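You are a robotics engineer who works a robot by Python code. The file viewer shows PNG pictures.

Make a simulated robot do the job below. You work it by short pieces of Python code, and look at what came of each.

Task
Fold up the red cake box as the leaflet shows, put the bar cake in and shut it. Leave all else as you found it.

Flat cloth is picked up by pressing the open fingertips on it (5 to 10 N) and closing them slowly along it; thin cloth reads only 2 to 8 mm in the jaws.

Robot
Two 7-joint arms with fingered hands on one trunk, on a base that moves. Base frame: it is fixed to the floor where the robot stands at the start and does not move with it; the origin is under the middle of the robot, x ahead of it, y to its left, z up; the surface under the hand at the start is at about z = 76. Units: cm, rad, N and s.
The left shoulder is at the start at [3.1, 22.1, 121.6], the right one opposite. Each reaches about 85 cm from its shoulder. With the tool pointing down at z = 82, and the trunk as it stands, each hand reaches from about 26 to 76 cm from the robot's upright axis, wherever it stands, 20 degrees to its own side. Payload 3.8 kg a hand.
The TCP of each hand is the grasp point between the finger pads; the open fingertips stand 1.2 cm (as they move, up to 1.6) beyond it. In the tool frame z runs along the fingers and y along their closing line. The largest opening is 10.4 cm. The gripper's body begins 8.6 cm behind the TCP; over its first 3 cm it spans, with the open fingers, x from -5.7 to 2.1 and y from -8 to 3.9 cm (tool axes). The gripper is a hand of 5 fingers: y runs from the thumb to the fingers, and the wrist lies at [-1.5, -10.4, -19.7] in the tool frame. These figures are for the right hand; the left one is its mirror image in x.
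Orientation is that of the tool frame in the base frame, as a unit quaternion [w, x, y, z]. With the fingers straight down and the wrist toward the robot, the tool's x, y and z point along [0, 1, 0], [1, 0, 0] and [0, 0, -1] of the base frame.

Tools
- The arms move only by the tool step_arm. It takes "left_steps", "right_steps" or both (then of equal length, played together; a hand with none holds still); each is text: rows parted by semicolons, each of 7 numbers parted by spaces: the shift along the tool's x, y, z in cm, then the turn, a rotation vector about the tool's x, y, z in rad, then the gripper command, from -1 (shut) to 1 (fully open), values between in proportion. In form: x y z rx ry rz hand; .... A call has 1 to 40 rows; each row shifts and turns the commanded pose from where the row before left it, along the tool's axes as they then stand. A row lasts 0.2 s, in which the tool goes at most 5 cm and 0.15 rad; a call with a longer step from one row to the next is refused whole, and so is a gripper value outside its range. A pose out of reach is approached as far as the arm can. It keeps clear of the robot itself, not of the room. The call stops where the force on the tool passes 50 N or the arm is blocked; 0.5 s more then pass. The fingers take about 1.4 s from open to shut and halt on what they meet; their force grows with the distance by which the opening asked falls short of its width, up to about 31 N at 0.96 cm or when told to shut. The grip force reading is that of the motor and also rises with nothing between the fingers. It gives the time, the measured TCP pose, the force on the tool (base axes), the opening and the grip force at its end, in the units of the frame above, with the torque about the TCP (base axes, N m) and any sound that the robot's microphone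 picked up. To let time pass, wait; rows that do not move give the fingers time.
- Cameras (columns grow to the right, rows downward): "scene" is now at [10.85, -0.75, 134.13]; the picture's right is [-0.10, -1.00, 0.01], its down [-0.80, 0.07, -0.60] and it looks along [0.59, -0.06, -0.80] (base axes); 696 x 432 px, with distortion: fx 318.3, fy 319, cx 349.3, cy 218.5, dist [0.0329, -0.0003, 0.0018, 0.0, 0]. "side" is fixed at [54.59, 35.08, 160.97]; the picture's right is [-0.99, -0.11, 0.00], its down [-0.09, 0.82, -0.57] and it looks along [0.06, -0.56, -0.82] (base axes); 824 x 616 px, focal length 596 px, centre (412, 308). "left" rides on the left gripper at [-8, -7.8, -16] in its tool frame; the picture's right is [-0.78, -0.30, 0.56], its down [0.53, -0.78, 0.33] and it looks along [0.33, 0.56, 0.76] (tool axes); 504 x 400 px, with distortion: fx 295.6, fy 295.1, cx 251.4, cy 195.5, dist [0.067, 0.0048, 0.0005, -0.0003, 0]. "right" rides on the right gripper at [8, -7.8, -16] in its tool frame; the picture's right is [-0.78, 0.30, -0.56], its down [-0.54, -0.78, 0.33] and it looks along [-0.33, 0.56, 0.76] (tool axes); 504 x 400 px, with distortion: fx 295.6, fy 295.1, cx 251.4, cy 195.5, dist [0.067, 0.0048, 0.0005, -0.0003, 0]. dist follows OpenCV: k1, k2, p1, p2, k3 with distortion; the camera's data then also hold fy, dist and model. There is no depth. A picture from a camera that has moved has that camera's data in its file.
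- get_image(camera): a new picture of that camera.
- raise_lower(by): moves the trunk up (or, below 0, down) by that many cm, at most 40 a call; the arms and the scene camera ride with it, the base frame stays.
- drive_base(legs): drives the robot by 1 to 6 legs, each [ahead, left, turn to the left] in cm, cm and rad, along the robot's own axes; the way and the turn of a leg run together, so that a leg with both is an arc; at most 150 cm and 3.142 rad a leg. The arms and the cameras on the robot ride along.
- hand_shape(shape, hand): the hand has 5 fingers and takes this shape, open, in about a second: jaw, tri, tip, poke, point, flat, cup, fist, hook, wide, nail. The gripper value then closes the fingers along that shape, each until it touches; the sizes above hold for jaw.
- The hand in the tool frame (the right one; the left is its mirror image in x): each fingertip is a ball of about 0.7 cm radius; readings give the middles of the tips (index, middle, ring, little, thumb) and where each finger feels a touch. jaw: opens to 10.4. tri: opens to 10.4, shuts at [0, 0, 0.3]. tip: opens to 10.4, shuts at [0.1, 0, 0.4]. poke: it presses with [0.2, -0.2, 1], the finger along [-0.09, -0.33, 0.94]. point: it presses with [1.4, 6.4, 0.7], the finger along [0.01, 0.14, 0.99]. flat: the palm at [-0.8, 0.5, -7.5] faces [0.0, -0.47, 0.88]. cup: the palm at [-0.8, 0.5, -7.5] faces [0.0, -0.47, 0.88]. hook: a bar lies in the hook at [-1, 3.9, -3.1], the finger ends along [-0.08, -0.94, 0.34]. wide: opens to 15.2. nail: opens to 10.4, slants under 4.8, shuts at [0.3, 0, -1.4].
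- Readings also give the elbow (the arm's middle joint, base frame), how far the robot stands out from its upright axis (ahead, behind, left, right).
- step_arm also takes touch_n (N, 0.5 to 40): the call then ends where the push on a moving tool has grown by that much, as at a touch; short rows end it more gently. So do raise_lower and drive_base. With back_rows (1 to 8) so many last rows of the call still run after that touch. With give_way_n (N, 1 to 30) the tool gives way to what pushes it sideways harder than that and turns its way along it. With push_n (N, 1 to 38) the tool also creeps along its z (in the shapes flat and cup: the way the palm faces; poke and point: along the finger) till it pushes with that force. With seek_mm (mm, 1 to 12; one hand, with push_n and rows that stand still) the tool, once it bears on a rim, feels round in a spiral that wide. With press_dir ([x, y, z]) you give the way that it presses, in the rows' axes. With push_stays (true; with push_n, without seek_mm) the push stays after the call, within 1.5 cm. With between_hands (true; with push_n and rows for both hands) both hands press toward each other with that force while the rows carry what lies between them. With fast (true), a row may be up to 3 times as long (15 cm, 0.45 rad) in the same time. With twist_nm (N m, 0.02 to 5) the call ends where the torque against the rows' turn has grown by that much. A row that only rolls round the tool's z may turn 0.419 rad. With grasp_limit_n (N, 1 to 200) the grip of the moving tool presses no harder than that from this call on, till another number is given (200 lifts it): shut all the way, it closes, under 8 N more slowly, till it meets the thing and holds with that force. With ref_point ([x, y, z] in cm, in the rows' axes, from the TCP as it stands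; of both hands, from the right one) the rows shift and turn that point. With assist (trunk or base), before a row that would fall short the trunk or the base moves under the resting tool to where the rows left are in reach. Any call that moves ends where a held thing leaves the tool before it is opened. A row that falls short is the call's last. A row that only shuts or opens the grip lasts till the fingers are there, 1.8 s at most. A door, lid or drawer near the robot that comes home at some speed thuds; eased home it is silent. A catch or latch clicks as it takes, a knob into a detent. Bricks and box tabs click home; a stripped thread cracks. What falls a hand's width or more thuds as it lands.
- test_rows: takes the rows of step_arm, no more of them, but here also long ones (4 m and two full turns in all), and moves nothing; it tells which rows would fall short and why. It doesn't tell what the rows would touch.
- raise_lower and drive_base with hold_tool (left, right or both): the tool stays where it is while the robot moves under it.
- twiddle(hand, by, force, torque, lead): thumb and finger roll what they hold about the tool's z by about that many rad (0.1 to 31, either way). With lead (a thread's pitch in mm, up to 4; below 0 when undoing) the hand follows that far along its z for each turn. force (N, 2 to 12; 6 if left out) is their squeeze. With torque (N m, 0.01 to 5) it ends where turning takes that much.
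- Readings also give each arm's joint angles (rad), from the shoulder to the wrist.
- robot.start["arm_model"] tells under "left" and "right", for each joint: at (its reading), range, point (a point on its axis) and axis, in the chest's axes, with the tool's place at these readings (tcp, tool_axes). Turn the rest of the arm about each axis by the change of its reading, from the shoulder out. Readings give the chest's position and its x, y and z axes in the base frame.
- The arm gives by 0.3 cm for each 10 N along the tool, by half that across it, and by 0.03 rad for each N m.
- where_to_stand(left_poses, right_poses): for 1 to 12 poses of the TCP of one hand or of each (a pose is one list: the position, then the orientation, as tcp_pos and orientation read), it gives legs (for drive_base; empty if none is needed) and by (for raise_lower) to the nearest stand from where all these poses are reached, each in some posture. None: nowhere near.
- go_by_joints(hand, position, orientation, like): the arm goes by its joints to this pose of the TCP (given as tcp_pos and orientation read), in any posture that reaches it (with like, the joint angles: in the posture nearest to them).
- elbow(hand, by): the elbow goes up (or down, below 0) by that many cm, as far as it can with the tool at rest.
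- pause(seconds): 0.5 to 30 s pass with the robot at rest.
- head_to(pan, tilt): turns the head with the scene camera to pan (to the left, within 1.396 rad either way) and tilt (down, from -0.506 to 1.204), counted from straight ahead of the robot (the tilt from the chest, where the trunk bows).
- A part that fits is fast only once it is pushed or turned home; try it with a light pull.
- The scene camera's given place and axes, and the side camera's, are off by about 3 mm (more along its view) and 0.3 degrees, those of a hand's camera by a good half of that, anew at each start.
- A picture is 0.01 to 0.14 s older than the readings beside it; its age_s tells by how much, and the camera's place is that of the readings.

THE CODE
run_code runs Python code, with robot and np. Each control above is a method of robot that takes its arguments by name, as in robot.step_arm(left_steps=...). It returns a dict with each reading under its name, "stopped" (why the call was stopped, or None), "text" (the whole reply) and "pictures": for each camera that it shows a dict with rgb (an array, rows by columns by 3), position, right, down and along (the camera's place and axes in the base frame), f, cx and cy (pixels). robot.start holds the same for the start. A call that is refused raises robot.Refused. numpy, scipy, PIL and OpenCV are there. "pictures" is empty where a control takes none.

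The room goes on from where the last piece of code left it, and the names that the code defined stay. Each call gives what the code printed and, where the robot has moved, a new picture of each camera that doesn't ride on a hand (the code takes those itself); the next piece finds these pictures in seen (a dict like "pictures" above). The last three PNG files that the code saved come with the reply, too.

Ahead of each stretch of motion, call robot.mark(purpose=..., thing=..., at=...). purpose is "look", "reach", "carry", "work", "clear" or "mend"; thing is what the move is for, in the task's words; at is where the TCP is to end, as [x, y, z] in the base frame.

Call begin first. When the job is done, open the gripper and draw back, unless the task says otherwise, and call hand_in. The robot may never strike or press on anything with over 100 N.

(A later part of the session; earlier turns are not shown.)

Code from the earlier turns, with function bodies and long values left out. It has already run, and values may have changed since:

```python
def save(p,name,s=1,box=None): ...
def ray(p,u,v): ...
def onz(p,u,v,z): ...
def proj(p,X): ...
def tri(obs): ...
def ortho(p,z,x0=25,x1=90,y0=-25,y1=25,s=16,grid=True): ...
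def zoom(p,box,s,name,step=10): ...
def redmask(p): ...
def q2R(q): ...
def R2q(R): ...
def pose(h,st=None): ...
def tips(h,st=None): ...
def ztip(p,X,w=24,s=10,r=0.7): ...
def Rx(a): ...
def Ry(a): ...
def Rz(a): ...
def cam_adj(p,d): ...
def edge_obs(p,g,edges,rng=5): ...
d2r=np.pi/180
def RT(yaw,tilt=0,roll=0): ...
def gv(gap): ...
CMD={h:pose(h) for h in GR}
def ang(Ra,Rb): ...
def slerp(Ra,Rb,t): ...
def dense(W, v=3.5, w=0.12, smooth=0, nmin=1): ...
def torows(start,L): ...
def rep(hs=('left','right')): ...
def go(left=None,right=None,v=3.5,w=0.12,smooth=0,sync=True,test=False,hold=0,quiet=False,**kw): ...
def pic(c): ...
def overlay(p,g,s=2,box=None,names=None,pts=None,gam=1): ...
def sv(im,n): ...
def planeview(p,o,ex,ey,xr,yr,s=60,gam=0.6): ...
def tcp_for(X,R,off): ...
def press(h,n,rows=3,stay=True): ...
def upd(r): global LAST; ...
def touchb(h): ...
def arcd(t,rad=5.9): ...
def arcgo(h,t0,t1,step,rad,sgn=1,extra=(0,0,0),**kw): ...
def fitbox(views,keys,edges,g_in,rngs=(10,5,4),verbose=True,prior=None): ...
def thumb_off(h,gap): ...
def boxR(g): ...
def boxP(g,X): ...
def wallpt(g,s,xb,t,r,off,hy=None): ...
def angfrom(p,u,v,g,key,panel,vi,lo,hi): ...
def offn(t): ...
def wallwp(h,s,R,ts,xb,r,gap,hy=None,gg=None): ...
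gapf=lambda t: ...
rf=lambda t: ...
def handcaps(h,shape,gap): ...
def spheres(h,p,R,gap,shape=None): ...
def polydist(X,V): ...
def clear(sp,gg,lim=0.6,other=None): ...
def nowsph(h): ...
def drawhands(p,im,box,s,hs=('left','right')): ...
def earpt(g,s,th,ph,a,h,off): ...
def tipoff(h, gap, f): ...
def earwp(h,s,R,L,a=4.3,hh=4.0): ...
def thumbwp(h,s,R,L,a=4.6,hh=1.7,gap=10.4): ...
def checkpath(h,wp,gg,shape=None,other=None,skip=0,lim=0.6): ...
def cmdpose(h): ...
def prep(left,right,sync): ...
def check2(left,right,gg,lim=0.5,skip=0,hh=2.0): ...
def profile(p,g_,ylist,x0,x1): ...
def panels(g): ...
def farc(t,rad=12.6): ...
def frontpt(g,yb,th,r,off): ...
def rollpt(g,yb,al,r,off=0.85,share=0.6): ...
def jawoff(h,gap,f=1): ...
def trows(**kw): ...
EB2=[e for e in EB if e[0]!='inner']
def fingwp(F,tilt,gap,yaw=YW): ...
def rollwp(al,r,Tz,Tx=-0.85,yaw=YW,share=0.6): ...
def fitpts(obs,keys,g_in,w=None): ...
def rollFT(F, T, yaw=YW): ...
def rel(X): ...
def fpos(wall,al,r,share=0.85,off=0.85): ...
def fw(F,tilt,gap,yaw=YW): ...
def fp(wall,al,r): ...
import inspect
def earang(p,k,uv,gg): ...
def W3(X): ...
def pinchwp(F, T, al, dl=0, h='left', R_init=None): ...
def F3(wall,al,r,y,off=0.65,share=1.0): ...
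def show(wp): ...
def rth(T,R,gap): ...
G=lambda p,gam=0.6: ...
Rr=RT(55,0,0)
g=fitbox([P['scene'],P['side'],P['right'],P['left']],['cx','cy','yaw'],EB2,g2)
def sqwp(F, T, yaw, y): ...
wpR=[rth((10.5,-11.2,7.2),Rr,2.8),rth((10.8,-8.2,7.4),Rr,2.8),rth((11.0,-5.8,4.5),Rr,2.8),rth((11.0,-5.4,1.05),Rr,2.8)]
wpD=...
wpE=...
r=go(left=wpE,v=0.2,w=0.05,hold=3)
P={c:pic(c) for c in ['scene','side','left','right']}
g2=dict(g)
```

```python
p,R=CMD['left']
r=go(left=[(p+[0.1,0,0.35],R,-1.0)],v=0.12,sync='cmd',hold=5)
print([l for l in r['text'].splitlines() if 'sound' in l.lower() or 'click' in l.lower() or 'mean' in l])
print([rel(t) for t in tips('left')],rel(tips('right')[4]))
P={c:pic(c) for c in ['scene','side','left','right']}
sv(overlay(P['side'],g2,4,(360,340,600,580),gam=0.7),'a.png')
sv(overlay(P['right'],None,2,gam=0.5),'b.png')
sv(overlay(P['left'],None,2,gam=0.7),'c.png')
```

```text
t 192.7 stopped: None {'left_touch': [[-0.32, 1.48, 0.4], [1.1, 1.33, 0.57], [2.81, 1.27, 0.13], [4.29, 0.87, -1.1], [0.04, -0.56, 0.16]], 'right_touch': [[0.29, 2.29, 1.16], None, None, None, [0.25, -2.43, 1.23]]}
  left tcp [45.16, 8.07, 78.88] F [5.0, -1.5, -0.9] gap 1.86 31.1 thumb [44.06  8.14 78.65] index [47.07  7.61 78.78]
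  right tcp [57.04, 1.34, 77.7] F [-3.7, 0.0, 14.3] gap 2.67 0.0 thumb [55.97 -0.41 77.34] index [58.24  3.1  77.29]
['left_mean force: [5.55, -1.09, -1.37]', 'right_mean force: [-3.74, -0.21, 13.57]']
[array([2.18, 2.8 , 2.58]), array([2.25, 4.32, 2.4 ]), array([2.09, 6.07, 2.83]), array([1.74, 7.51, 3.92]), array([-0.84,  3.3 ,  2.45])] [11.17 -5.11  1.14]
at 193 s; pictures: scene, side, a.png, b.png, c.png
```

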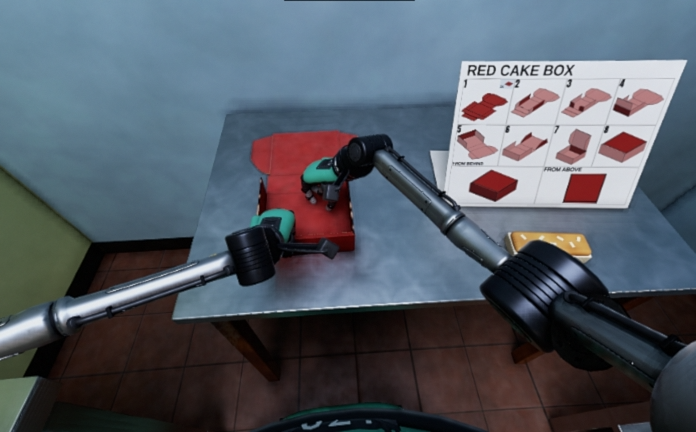

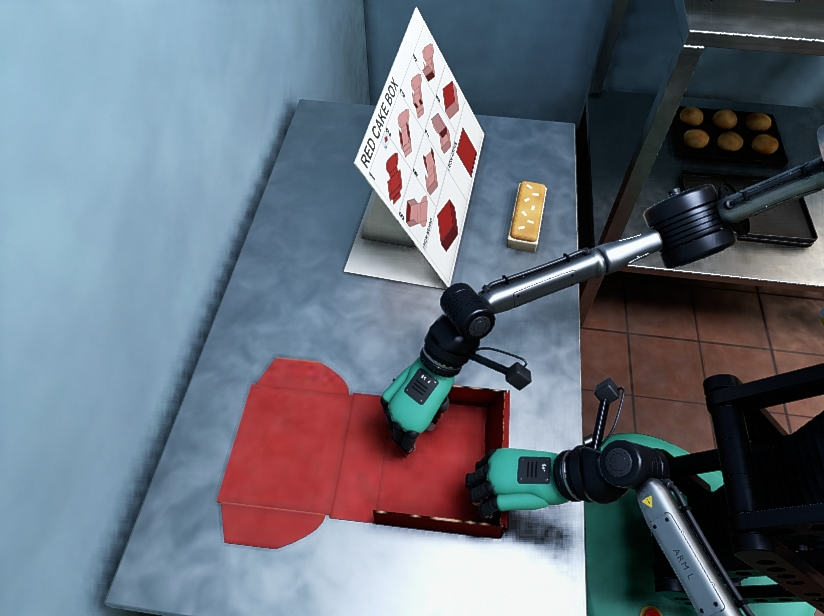

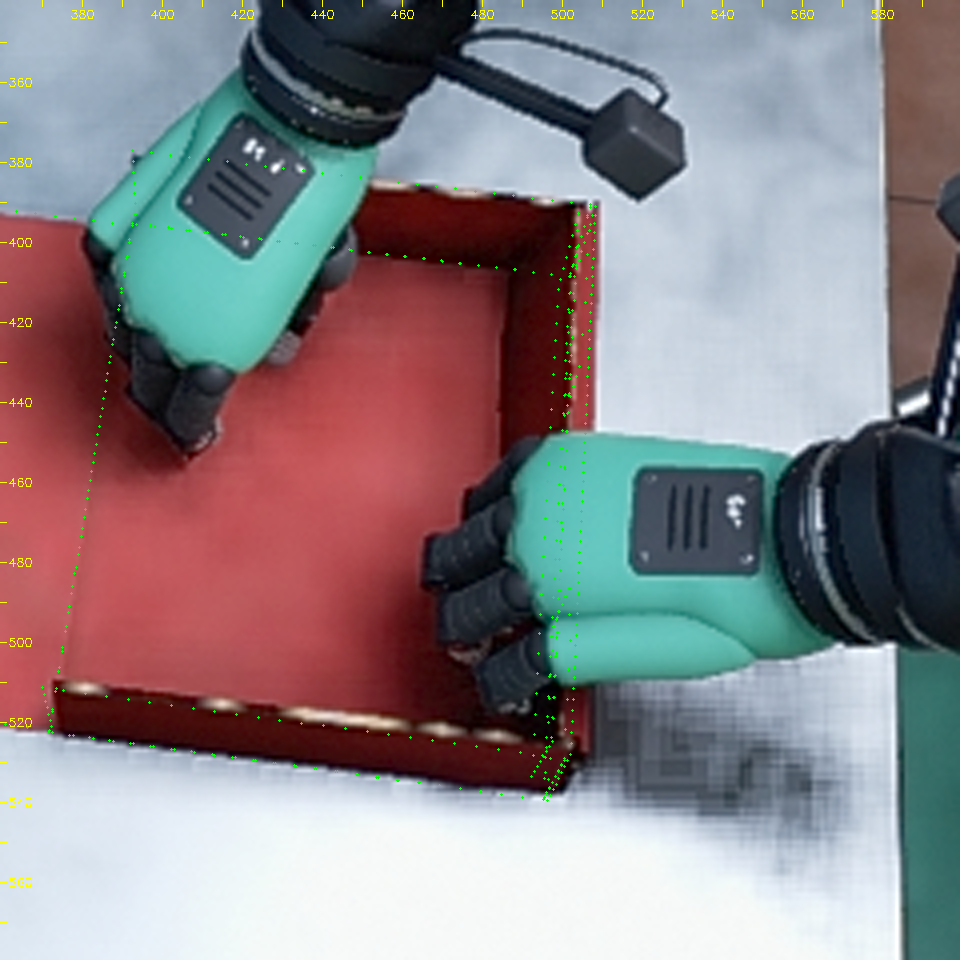

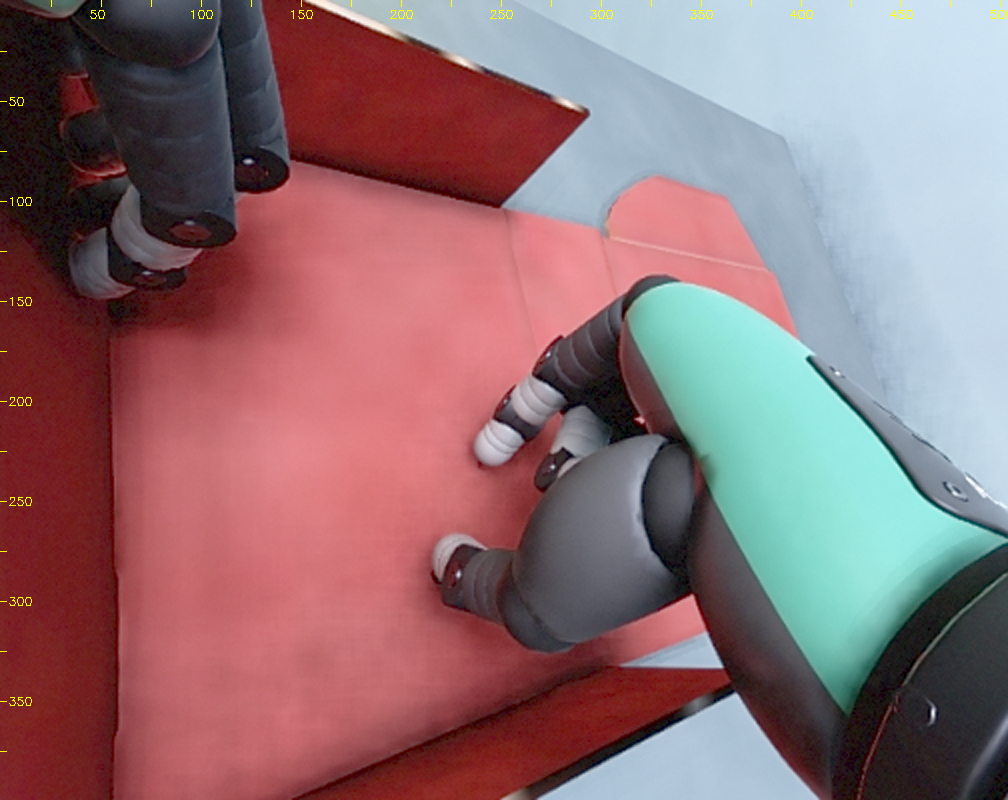

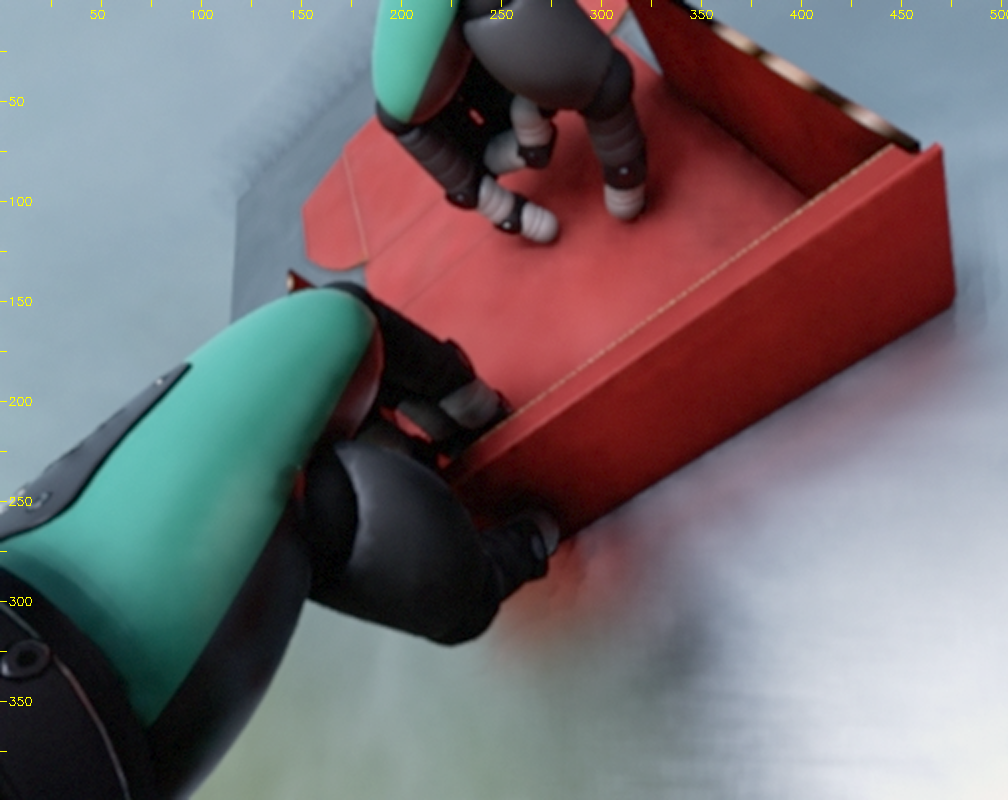

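```python
g=fitbox([P['scene'],P['side'],P['right'],P['left']],['cx','cy','yaw'],EB2,g2)
print([rel(t) for t in tips('left')])
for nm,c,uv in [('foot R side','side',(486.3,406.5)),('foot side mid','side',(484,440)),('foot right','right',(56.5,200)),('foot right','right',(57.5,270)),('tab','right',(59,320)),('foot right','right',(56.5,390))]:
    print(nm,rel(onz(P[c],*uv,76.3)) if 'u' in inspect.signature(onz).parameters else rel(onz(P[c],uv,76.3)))
print('outer top R',rel(tri([P['side'],P['left']],[(509,389.7),(469.5,72)])) if True else 0)
sv(zoom(G(P['left']),(400,50,504,170),8,None),'a.png')
sv(zoom(G(P['side']),(470,375,530,450),12,None),'b.png')
sv(zoom(G(P['side']),(470,490,530,550),12,None),'c.png')
```

```text
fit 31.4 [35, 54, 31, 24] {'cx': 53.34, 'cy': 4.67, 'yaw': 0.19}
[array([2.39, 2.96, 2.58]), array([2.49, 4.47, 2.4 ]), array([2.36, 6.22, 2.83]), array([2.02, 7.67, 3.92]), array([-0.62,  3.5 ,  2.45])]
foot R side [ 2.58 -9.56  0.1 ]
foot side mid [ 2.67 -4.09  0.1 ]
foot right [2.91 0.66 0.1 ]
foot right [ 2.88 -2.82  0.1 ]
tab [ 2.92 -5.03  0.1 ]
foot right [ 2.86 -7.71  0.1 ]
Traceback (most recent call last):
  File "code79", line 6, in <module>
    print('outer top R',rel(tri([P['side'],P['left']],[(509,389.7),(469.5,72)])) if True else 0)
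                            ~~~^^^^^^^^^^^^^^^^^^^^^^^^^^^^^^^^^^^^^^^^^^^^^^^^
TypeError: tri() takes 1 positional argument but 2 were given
at 193 s; pictures: none, as the robot has not moved
```

```python
sv(zoom(G(P['left']),(400,50,504,170),8,None),'a.png')
sv(zoom(G(P['side']),(470,375,530,450),12,None),'b.png')
sv(zoom(G(P['side']),(470,490,530,550),12,None),'c.png')
```

```text
at 193 s; pictures: a.png, b.png, c.png
```

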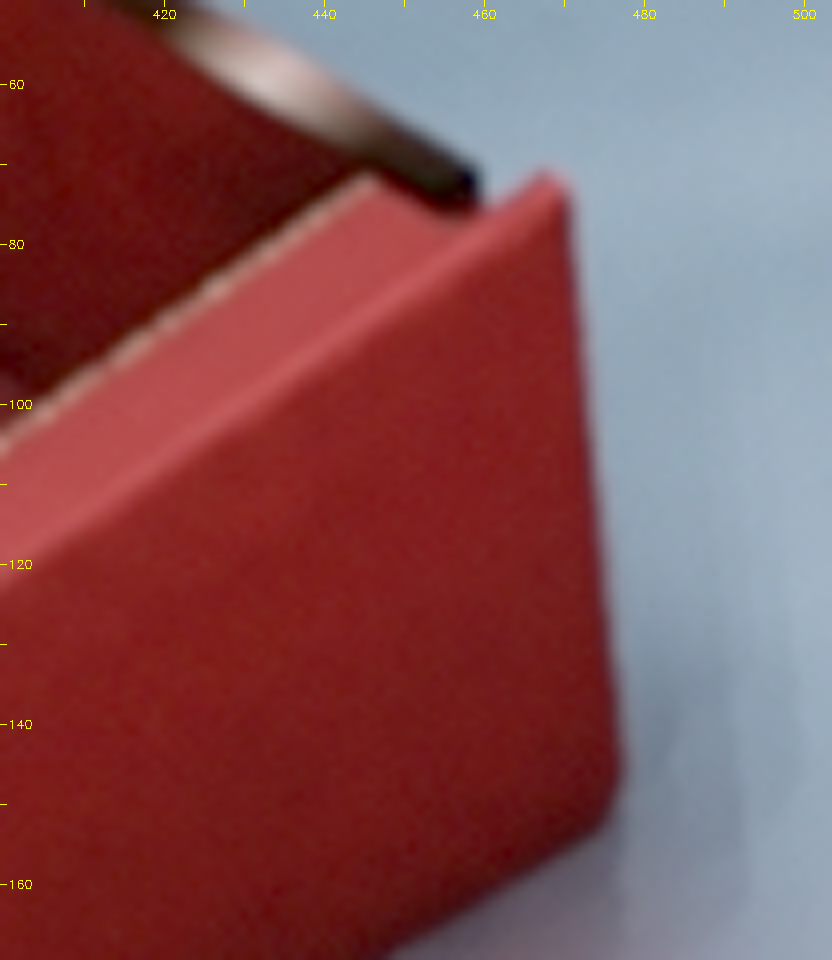

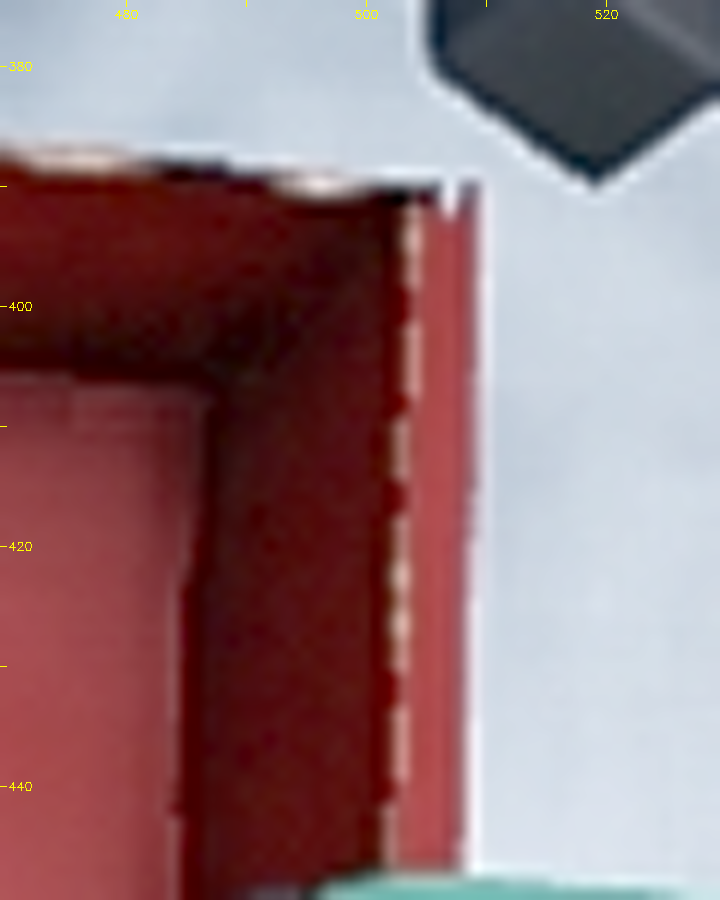

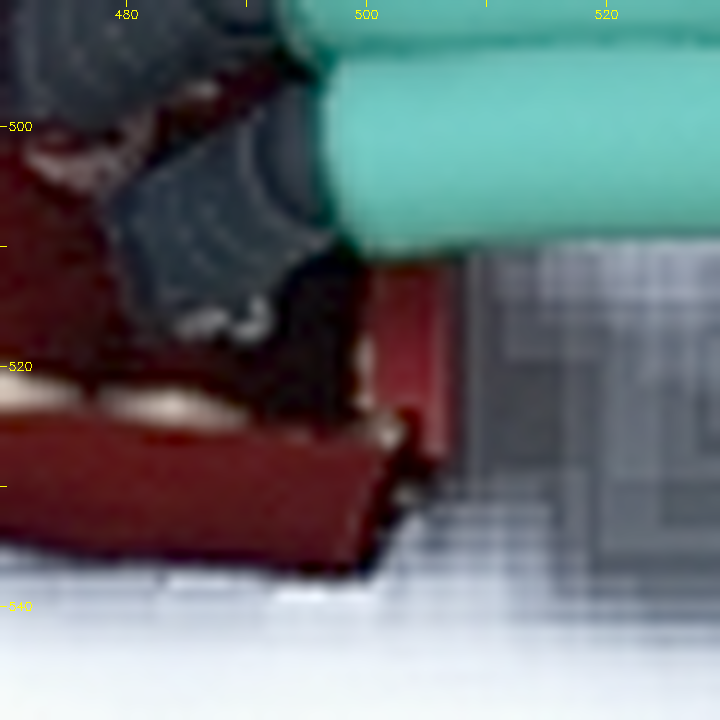

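```python
def snd(r): print([l for l in r['text'].splitlines() if 'sound' in l.lower() or 'click' in l.lower() or 'mean' in l or 'heard' in l.lower()])
p,R=CMD['left'];T=np.array(tips('left')[4])
wp=[]
for a in (4,8,12):
    Q=Ry(-a*d2r);wp.append((T+Q@(p-T)+[0,0,-0.15*a/12],Q@R,-1.0))
robot.mark(purpose='work',thing='inner wall of the cake box, tabs into slots',at=wp[-1][0].tolist())
r=go(left=wp,v=0.2,w=0.035,sync='cmd',hold=3);snd(r)
print([rel(t) for t in tips('left')],rel(tips('right')[4]))
P={c:pic(c) for c in ['scene','side','left','right']}
sv(overlay(P['side'],g,4,(360,340,600,580),gam=0.7),'a.png')
sv(overlay(P['right'],None,2,gam=0.5),'b.png')
sv(overlay(P['left'],None,2,gam=0.7),'c.png')
```

```text
t 195.0 stopped: None {'left_touch': [[-0.71, 0.68, 0.11], [1.0, 0.77, 0.09], [2.71, 0.72, -0.11], [4.18, 1.03, -1.3], [-0.14, -0.32, 0.09]], 'right_touch': [[0.26, 2.18, 1.21], None, None, None, [0.35, -2.49, 1.27]]}
  left tcp [45.08, 8.12, 78.7] F [-1.6, 0.7, -6.3] gap 1.24 31.2 thumb [44.4   8.11 78.58] index [46.18  7.46 78.68]
  right tcp [57.16, 1.38, 77.48] F [0.2, -0.2, 12.5] gap 2.94 0.1 thumb [55.96 -0.46 77.24] index [58.26  3.04 77.1 ]
['left_mean force: [-2.19, 0.69, -5.27]', 'right_mean force: [-0.35, -0.46, 13.81]']
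[array([1.5 , 2.81, 2.48]), array([1.71, 4.52, 2.54]), array([1.67, 6.12, 2.87]), array([1.54, 7.67, 4.09]), array([-0.28,  3.47,  2.38])] [11.25 -5.14  1.04]
at 195 s; pictures: scene, side, a.png, b.png, c.png
```

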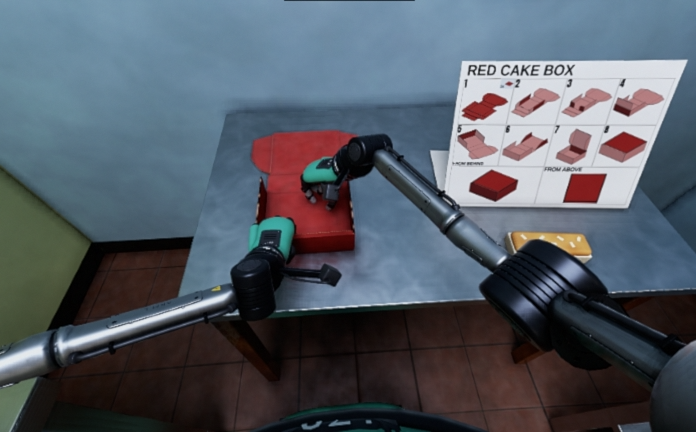

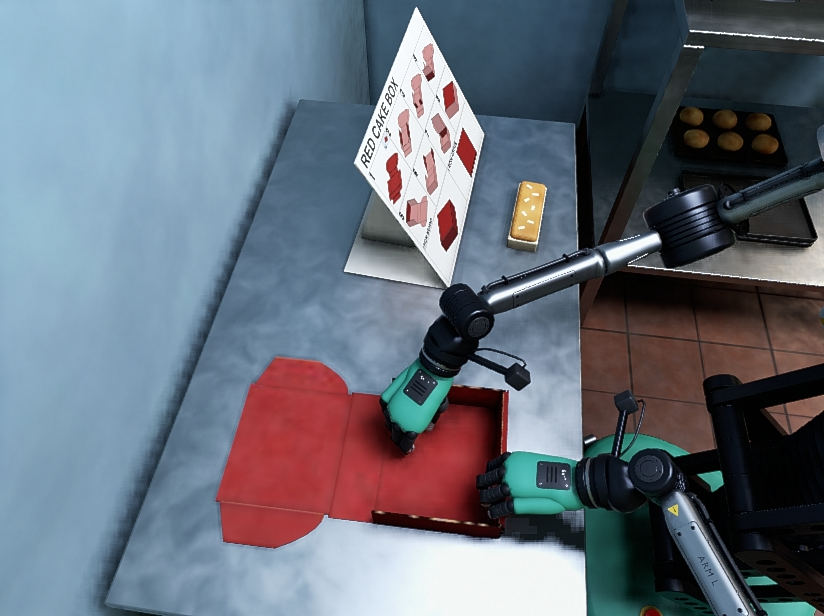

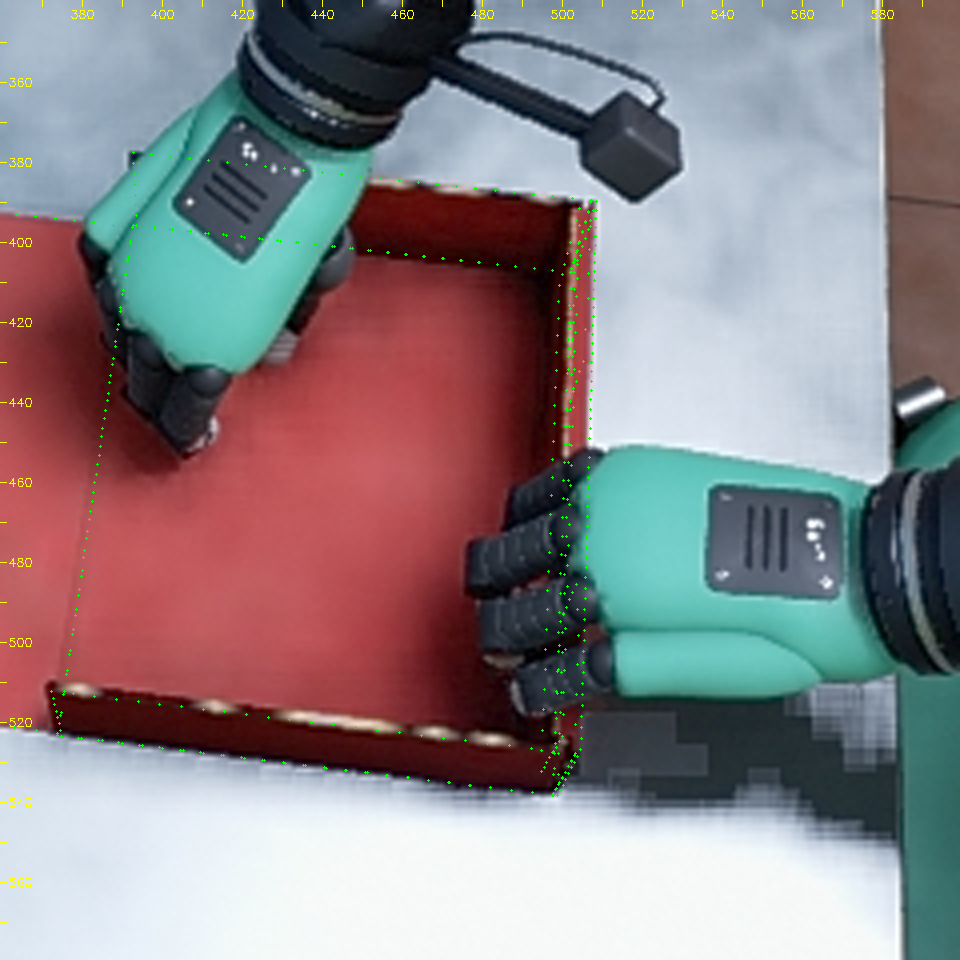

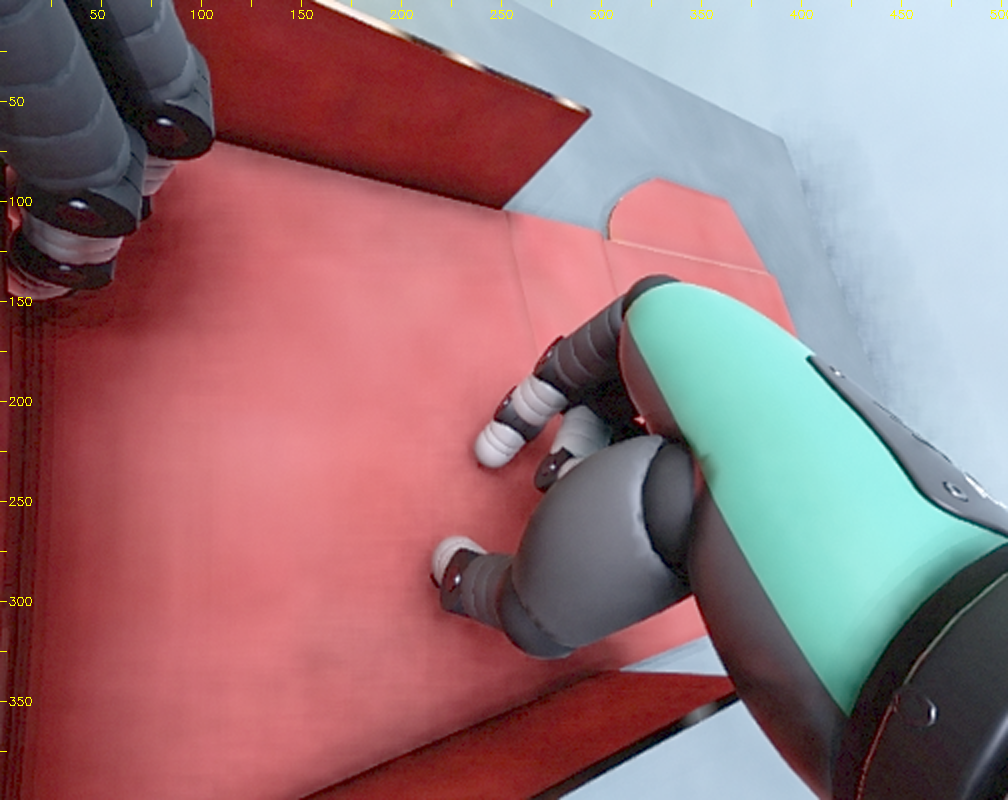

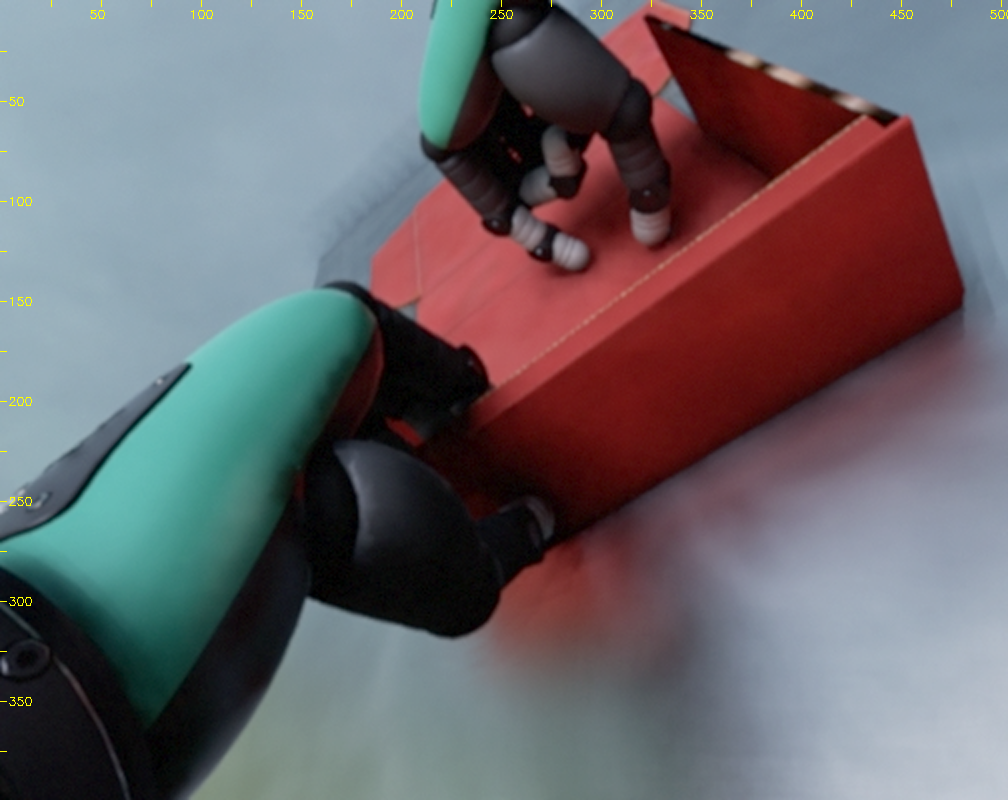

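```python
p,R=CMD['left'];pm,_=pose('left')
wp=[]
for k in (1,2,3):
    wp.append((p+np.array([0.08,0,-0.85])*k/3,Ry(14*k/3*d2r)@R,-1.0))
robot.mark(purpose='work',thing='inner wall of the cake box, press the tabs home',at=wp[-1][0].tolist())
r=go(left=wp,v=0.2,w=0.04,sync='cmd',hold=3);snd(r)
print(r['text'][-400:]);print([k for k in r.keys()])
print([rel(t) for t in tips('left')],rel(tips('right')[4]))
P={c:pic(c) for c in ['scene','side','left','right']}
sv(overlay(P['side'],g,4,(360,340,600,580),gam=0.7),'a.png')
sv(overlay(P['right'],None,2,gam=0.5),'b.png')
sv(overlay(P['left'],None,2,gam=0.7),'c.png')
```

```text
t 197.5 stopped: None {'left_touch': [[-0.71, 0.59, 0.16], [1.1, 0.56, 0.21], [2.67, 0.47, -0.08], [4.23, 0.54, -1.29], [0.04, -0.35, 0.03]], 'right_touch': [None, None, None, None, [0.26, -2.37, 1.21]]}
  left tcp [45.14, 8.13, 78.65] F [-6.7, 1.2, 8.9] gap 1.16 31.2 thumb [44.36  8.08 78.51] index [46.19  7.44 78.41]
  right tcp [57.17, 1.4, 77.55] F [3.7, 1.1, 13.1] gap 2.72 0.1 thumb [55.93 -0.35 77.26] index [58.33  3.11 77.09]
['left_mean force: [-7.03, 1.75, 8.57]', 'right_mean force: [3.62, 0.34, 13.61]']
803, -0.969, -0.546]
right_elbow: [23.27, -23.08, 100.35]
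left joints allow a turn about the tool's z of: [1.047, -1.396]
trunk travel left (down, up): [-29.0, 16.7]
robot x, y, heading: [-0.08, -0.22, -0.001]
stands out: [63.5, 31.6, 46.0, 31.0]
chest position: [-1.14, 0.08, 121.78]
chest axes: [[0.9974, 0.0, -0.0721], [0.0, 1.0, -0.0001], [0.0721, 0.0001, 0.9974]]
head pan, tilt: [-0.098, 0.859]
['stopped', 'text', 'time_s', 'left_tcp_pos', 'left_orientation', 'left_ft_force', 'left_mean force', 'left_torque', 'left_finger_gap', 'left_gripper_force', 'left_shape', 'left_fingertips', 'left_touch', 'left_joint angles', 'left_elbow', 'right_tcp_pos', 'right_orientation', 'right_ft_force', 'right_mean force', 'right_still pressing with', 'right_torque', 'right_finger_gap', 'right_gripper_force', 'right_shape', 'right_fingertips', 'right_touch', 'right_joint angles', 'right_elbow', "left joints allow a turn about the tool's z of", 'trunk travel left (down, up)', 'robot x, y, heading', 'stands out', 'chest position', 'chest axes', 'head pan, tilt', 'pictures']
[array([1.51, 2.79, 2.21]), array([1.59, 4.45, 2.32]), array([1.64, 6.13, 2.63]), array([1.73, 7.62, 3.8 ]), array([-0.32,  3.43,  2.31])] [11.22 -5.03  1.06]
at 198 s; pictures: scene, side, a.png, b.png, c.png
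```

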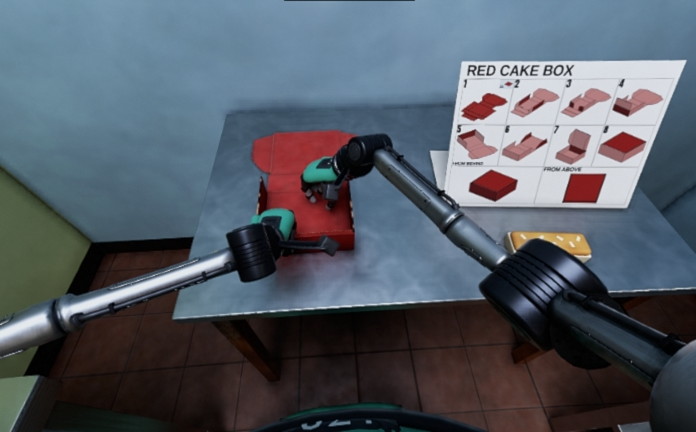

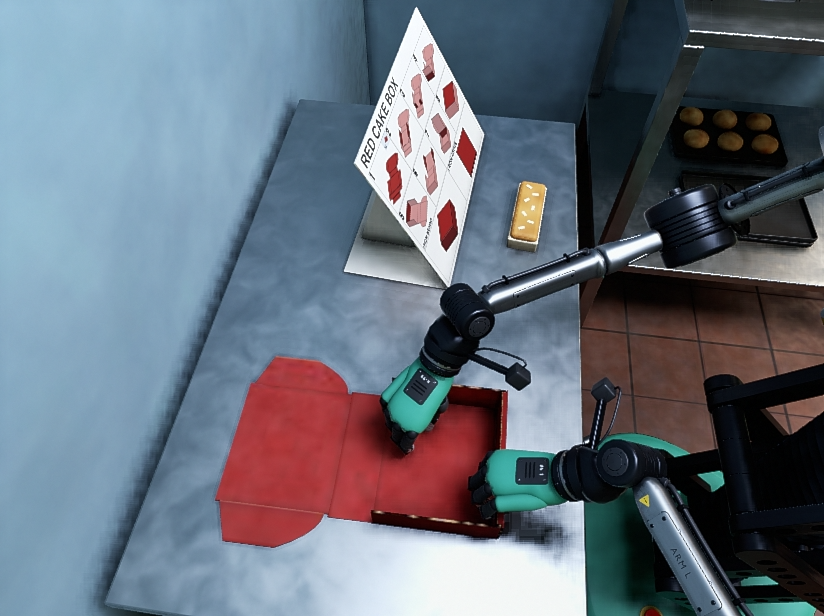

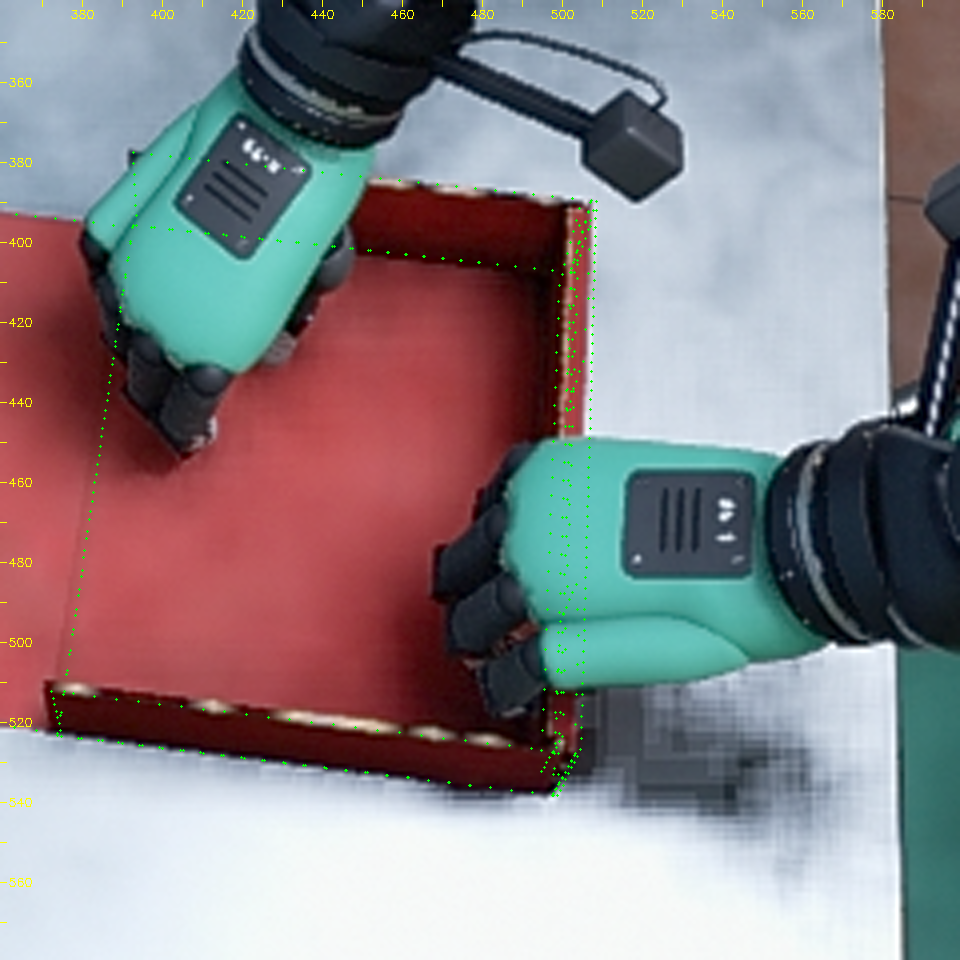

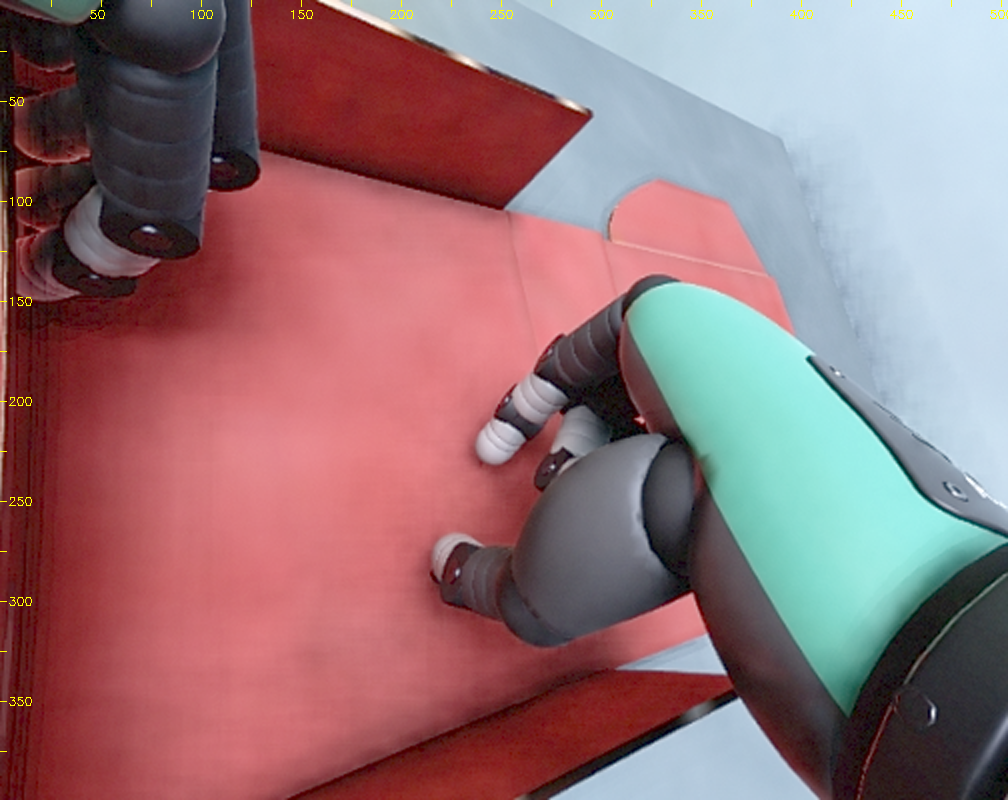

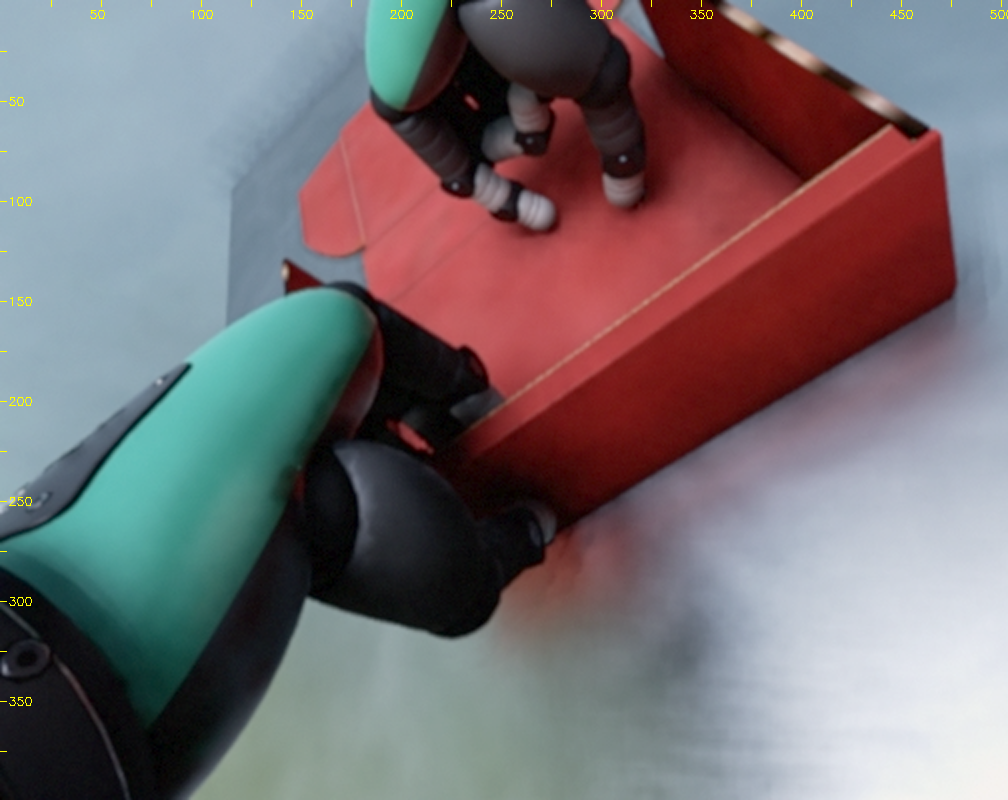

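```python
g=fitbox([P['scene'],P['side'],P['right'],P['left']],['cx','cy','yaw'],EB2,g)
print([rel(t) for t in tips('left')], P['right']['position'].round(2), rel(P['right']['position']))
ex=boxR(g)[:,0];ey=boxR(g)[:,1]
im=planeview(P['right'],W3((0,0,0.085)),ex,ey,(-1,4),(-10,3),s=70,gam=0.45)
sv(im,'a.png')
sv(zoom(G(P['right'],0.45),(0,150,80,400),4,None),'b.png')
sv(zoom(G(P['side'],0.4),(470,375,530,450),12,None),'c.png')
```

```text
fit 48.6 [34, 54, 31, 30] {'cx': 53.55, 'cy': 4.66, 'yaw': -0.17}
[array([1.28, 2.76, 2.21]), array([1.35, 4.42, 2.32]), array([1.39, 6.1 , 2.63]), array([1.47, 7.59, 3.8 ]), array([-0.55,  3.39,  2.31])] [46.18 -0.55 93.32] [ 1.3  -5.23 17.12]
at 198 s; pictures: a.png, b.png, c.png
```

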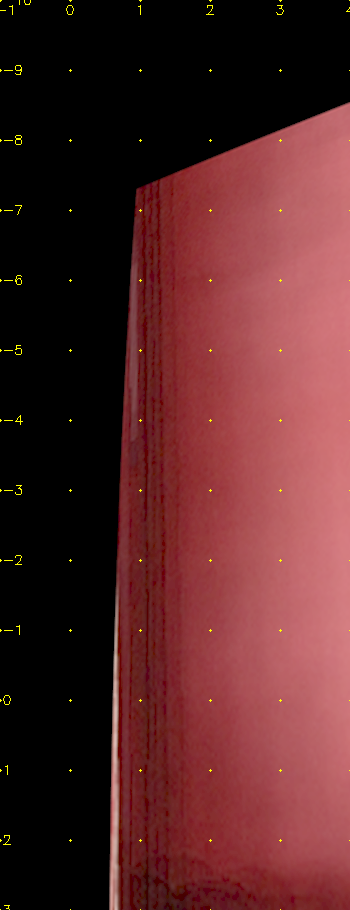

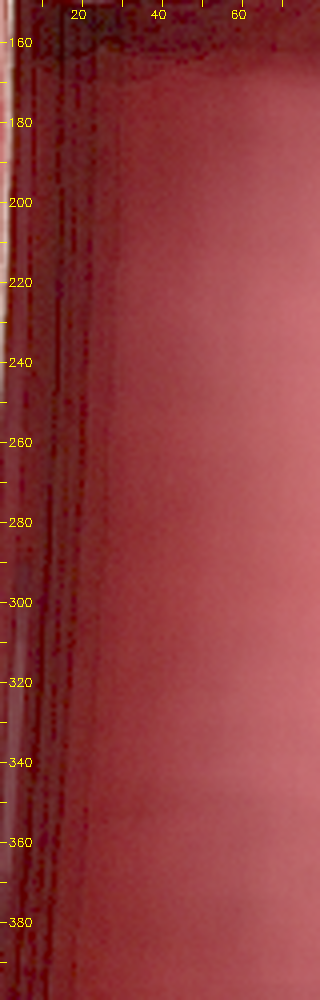

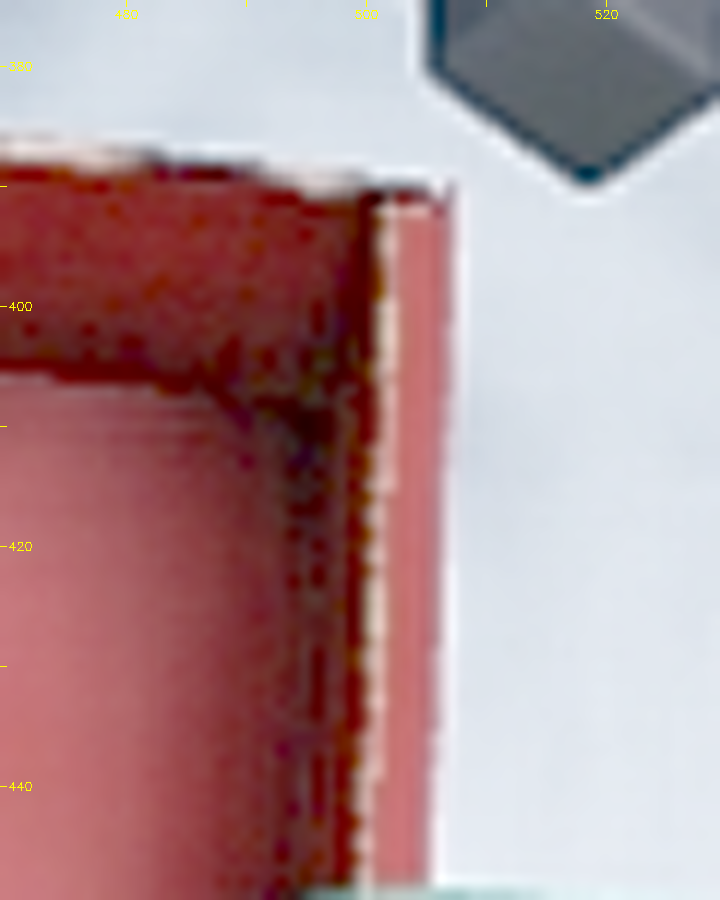

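```python
def ony(p,u,v,y):
    d=boxR(g).T@ray(p,u,v);o=boxR(g).T@(p['position']-[g['cx'],g['cy'],76.2])+[8.65,0,0]
    return (o+d*(y-o[1])/d[1]).round(2)
sv(zoom(G(P['left']),(420,40,490,110),12,None),'a.png')
for uv in [(444.5,62),(457,69),(468,64.5)]: print(uv,ony(P['left'],*uv,-9.35),ony(P['left'],*uv,-9.7))
```

```text
(444.5, 62) [ 0.28 -9.35  6.63] [ 0.94 -9.7   5.87]
(457, 69) [-0.43 -9.35  6.67] [ 0.19 -9.7   5.91]
(468, 64.5) [-1.05 -9.35  7.29] [-0.48 -9.7   6.58]
at 198 s; pictures: a.png
```

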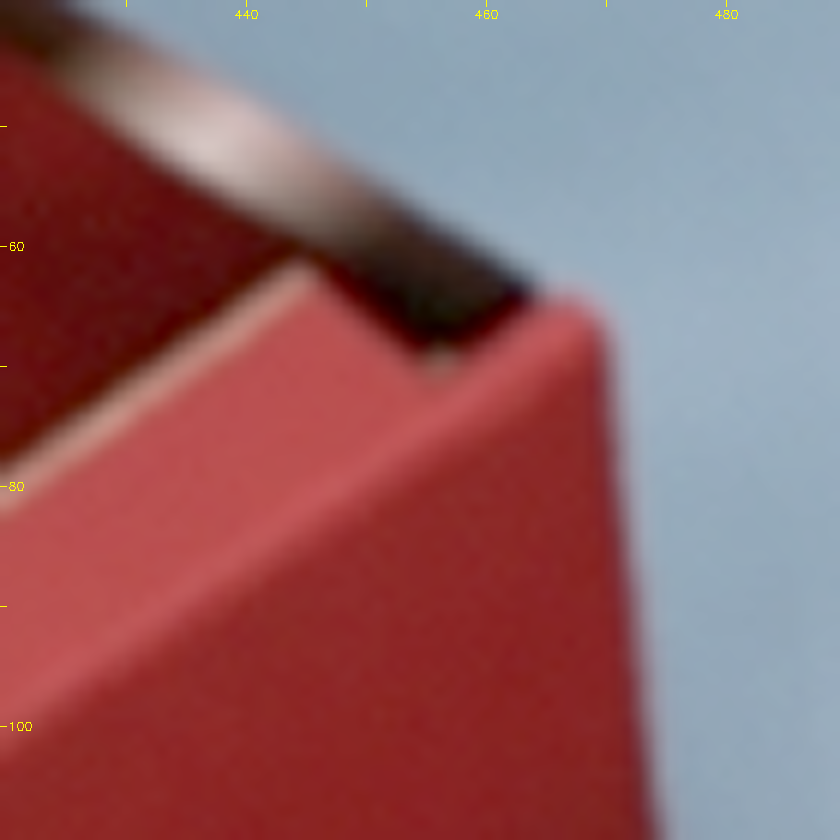

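```python
g.update(aF=91*d2r,aI=179*d2r,share=0.5,sL=90*d2r,sR=89.5*d2r)
Rp=RT(80,0,0);gp=0.6
def rtop(x,y,z,R=Rp,gap=gp): return (W3((x,y,z))-R@np.array([0,0,0.3]),R,gv(gap))
wpR=[rth((11.0,-5.3,4.0),RT(58,0,0),2.6),rtop(8.5,-5.0,8.3,RT(68,0,0),1.5),rtop(2.5,-5.6,9.0,RT(80,0,0)),rtop(0.8,-5.8,8.2),rtop(0.8,-5.8,7.25)]
print(trows(right=wpR,v=2.2))
check2(None,wpR,g,lim=0.4,skip=1,hh=3.5)
```

```text
10 rows: every row is in reach
  row 9 right [48.6 -0.8 85.4] {'HH index-palm': 3.4}
  row 10 right [47.4 -0.9 85.5] {'HH index-palm': 3.2}
  row 11 right [46.5 -1.  85.1] {'HH index-palm': 3.2}
  row 12 right [45.7 -1.1 84.7] {'HH index-palm': 3.3}
  row 13 right [45.7 -1.1 83.8] {'thumb-front': 0.35, 'thumb-inner': 0.25, 'index-inner': 0.22, 'thumb-strip': 0.24, 'index-strip': 0.22, 'HH index-palm': 3.3}
at 198 s; pictures: scene, side
```

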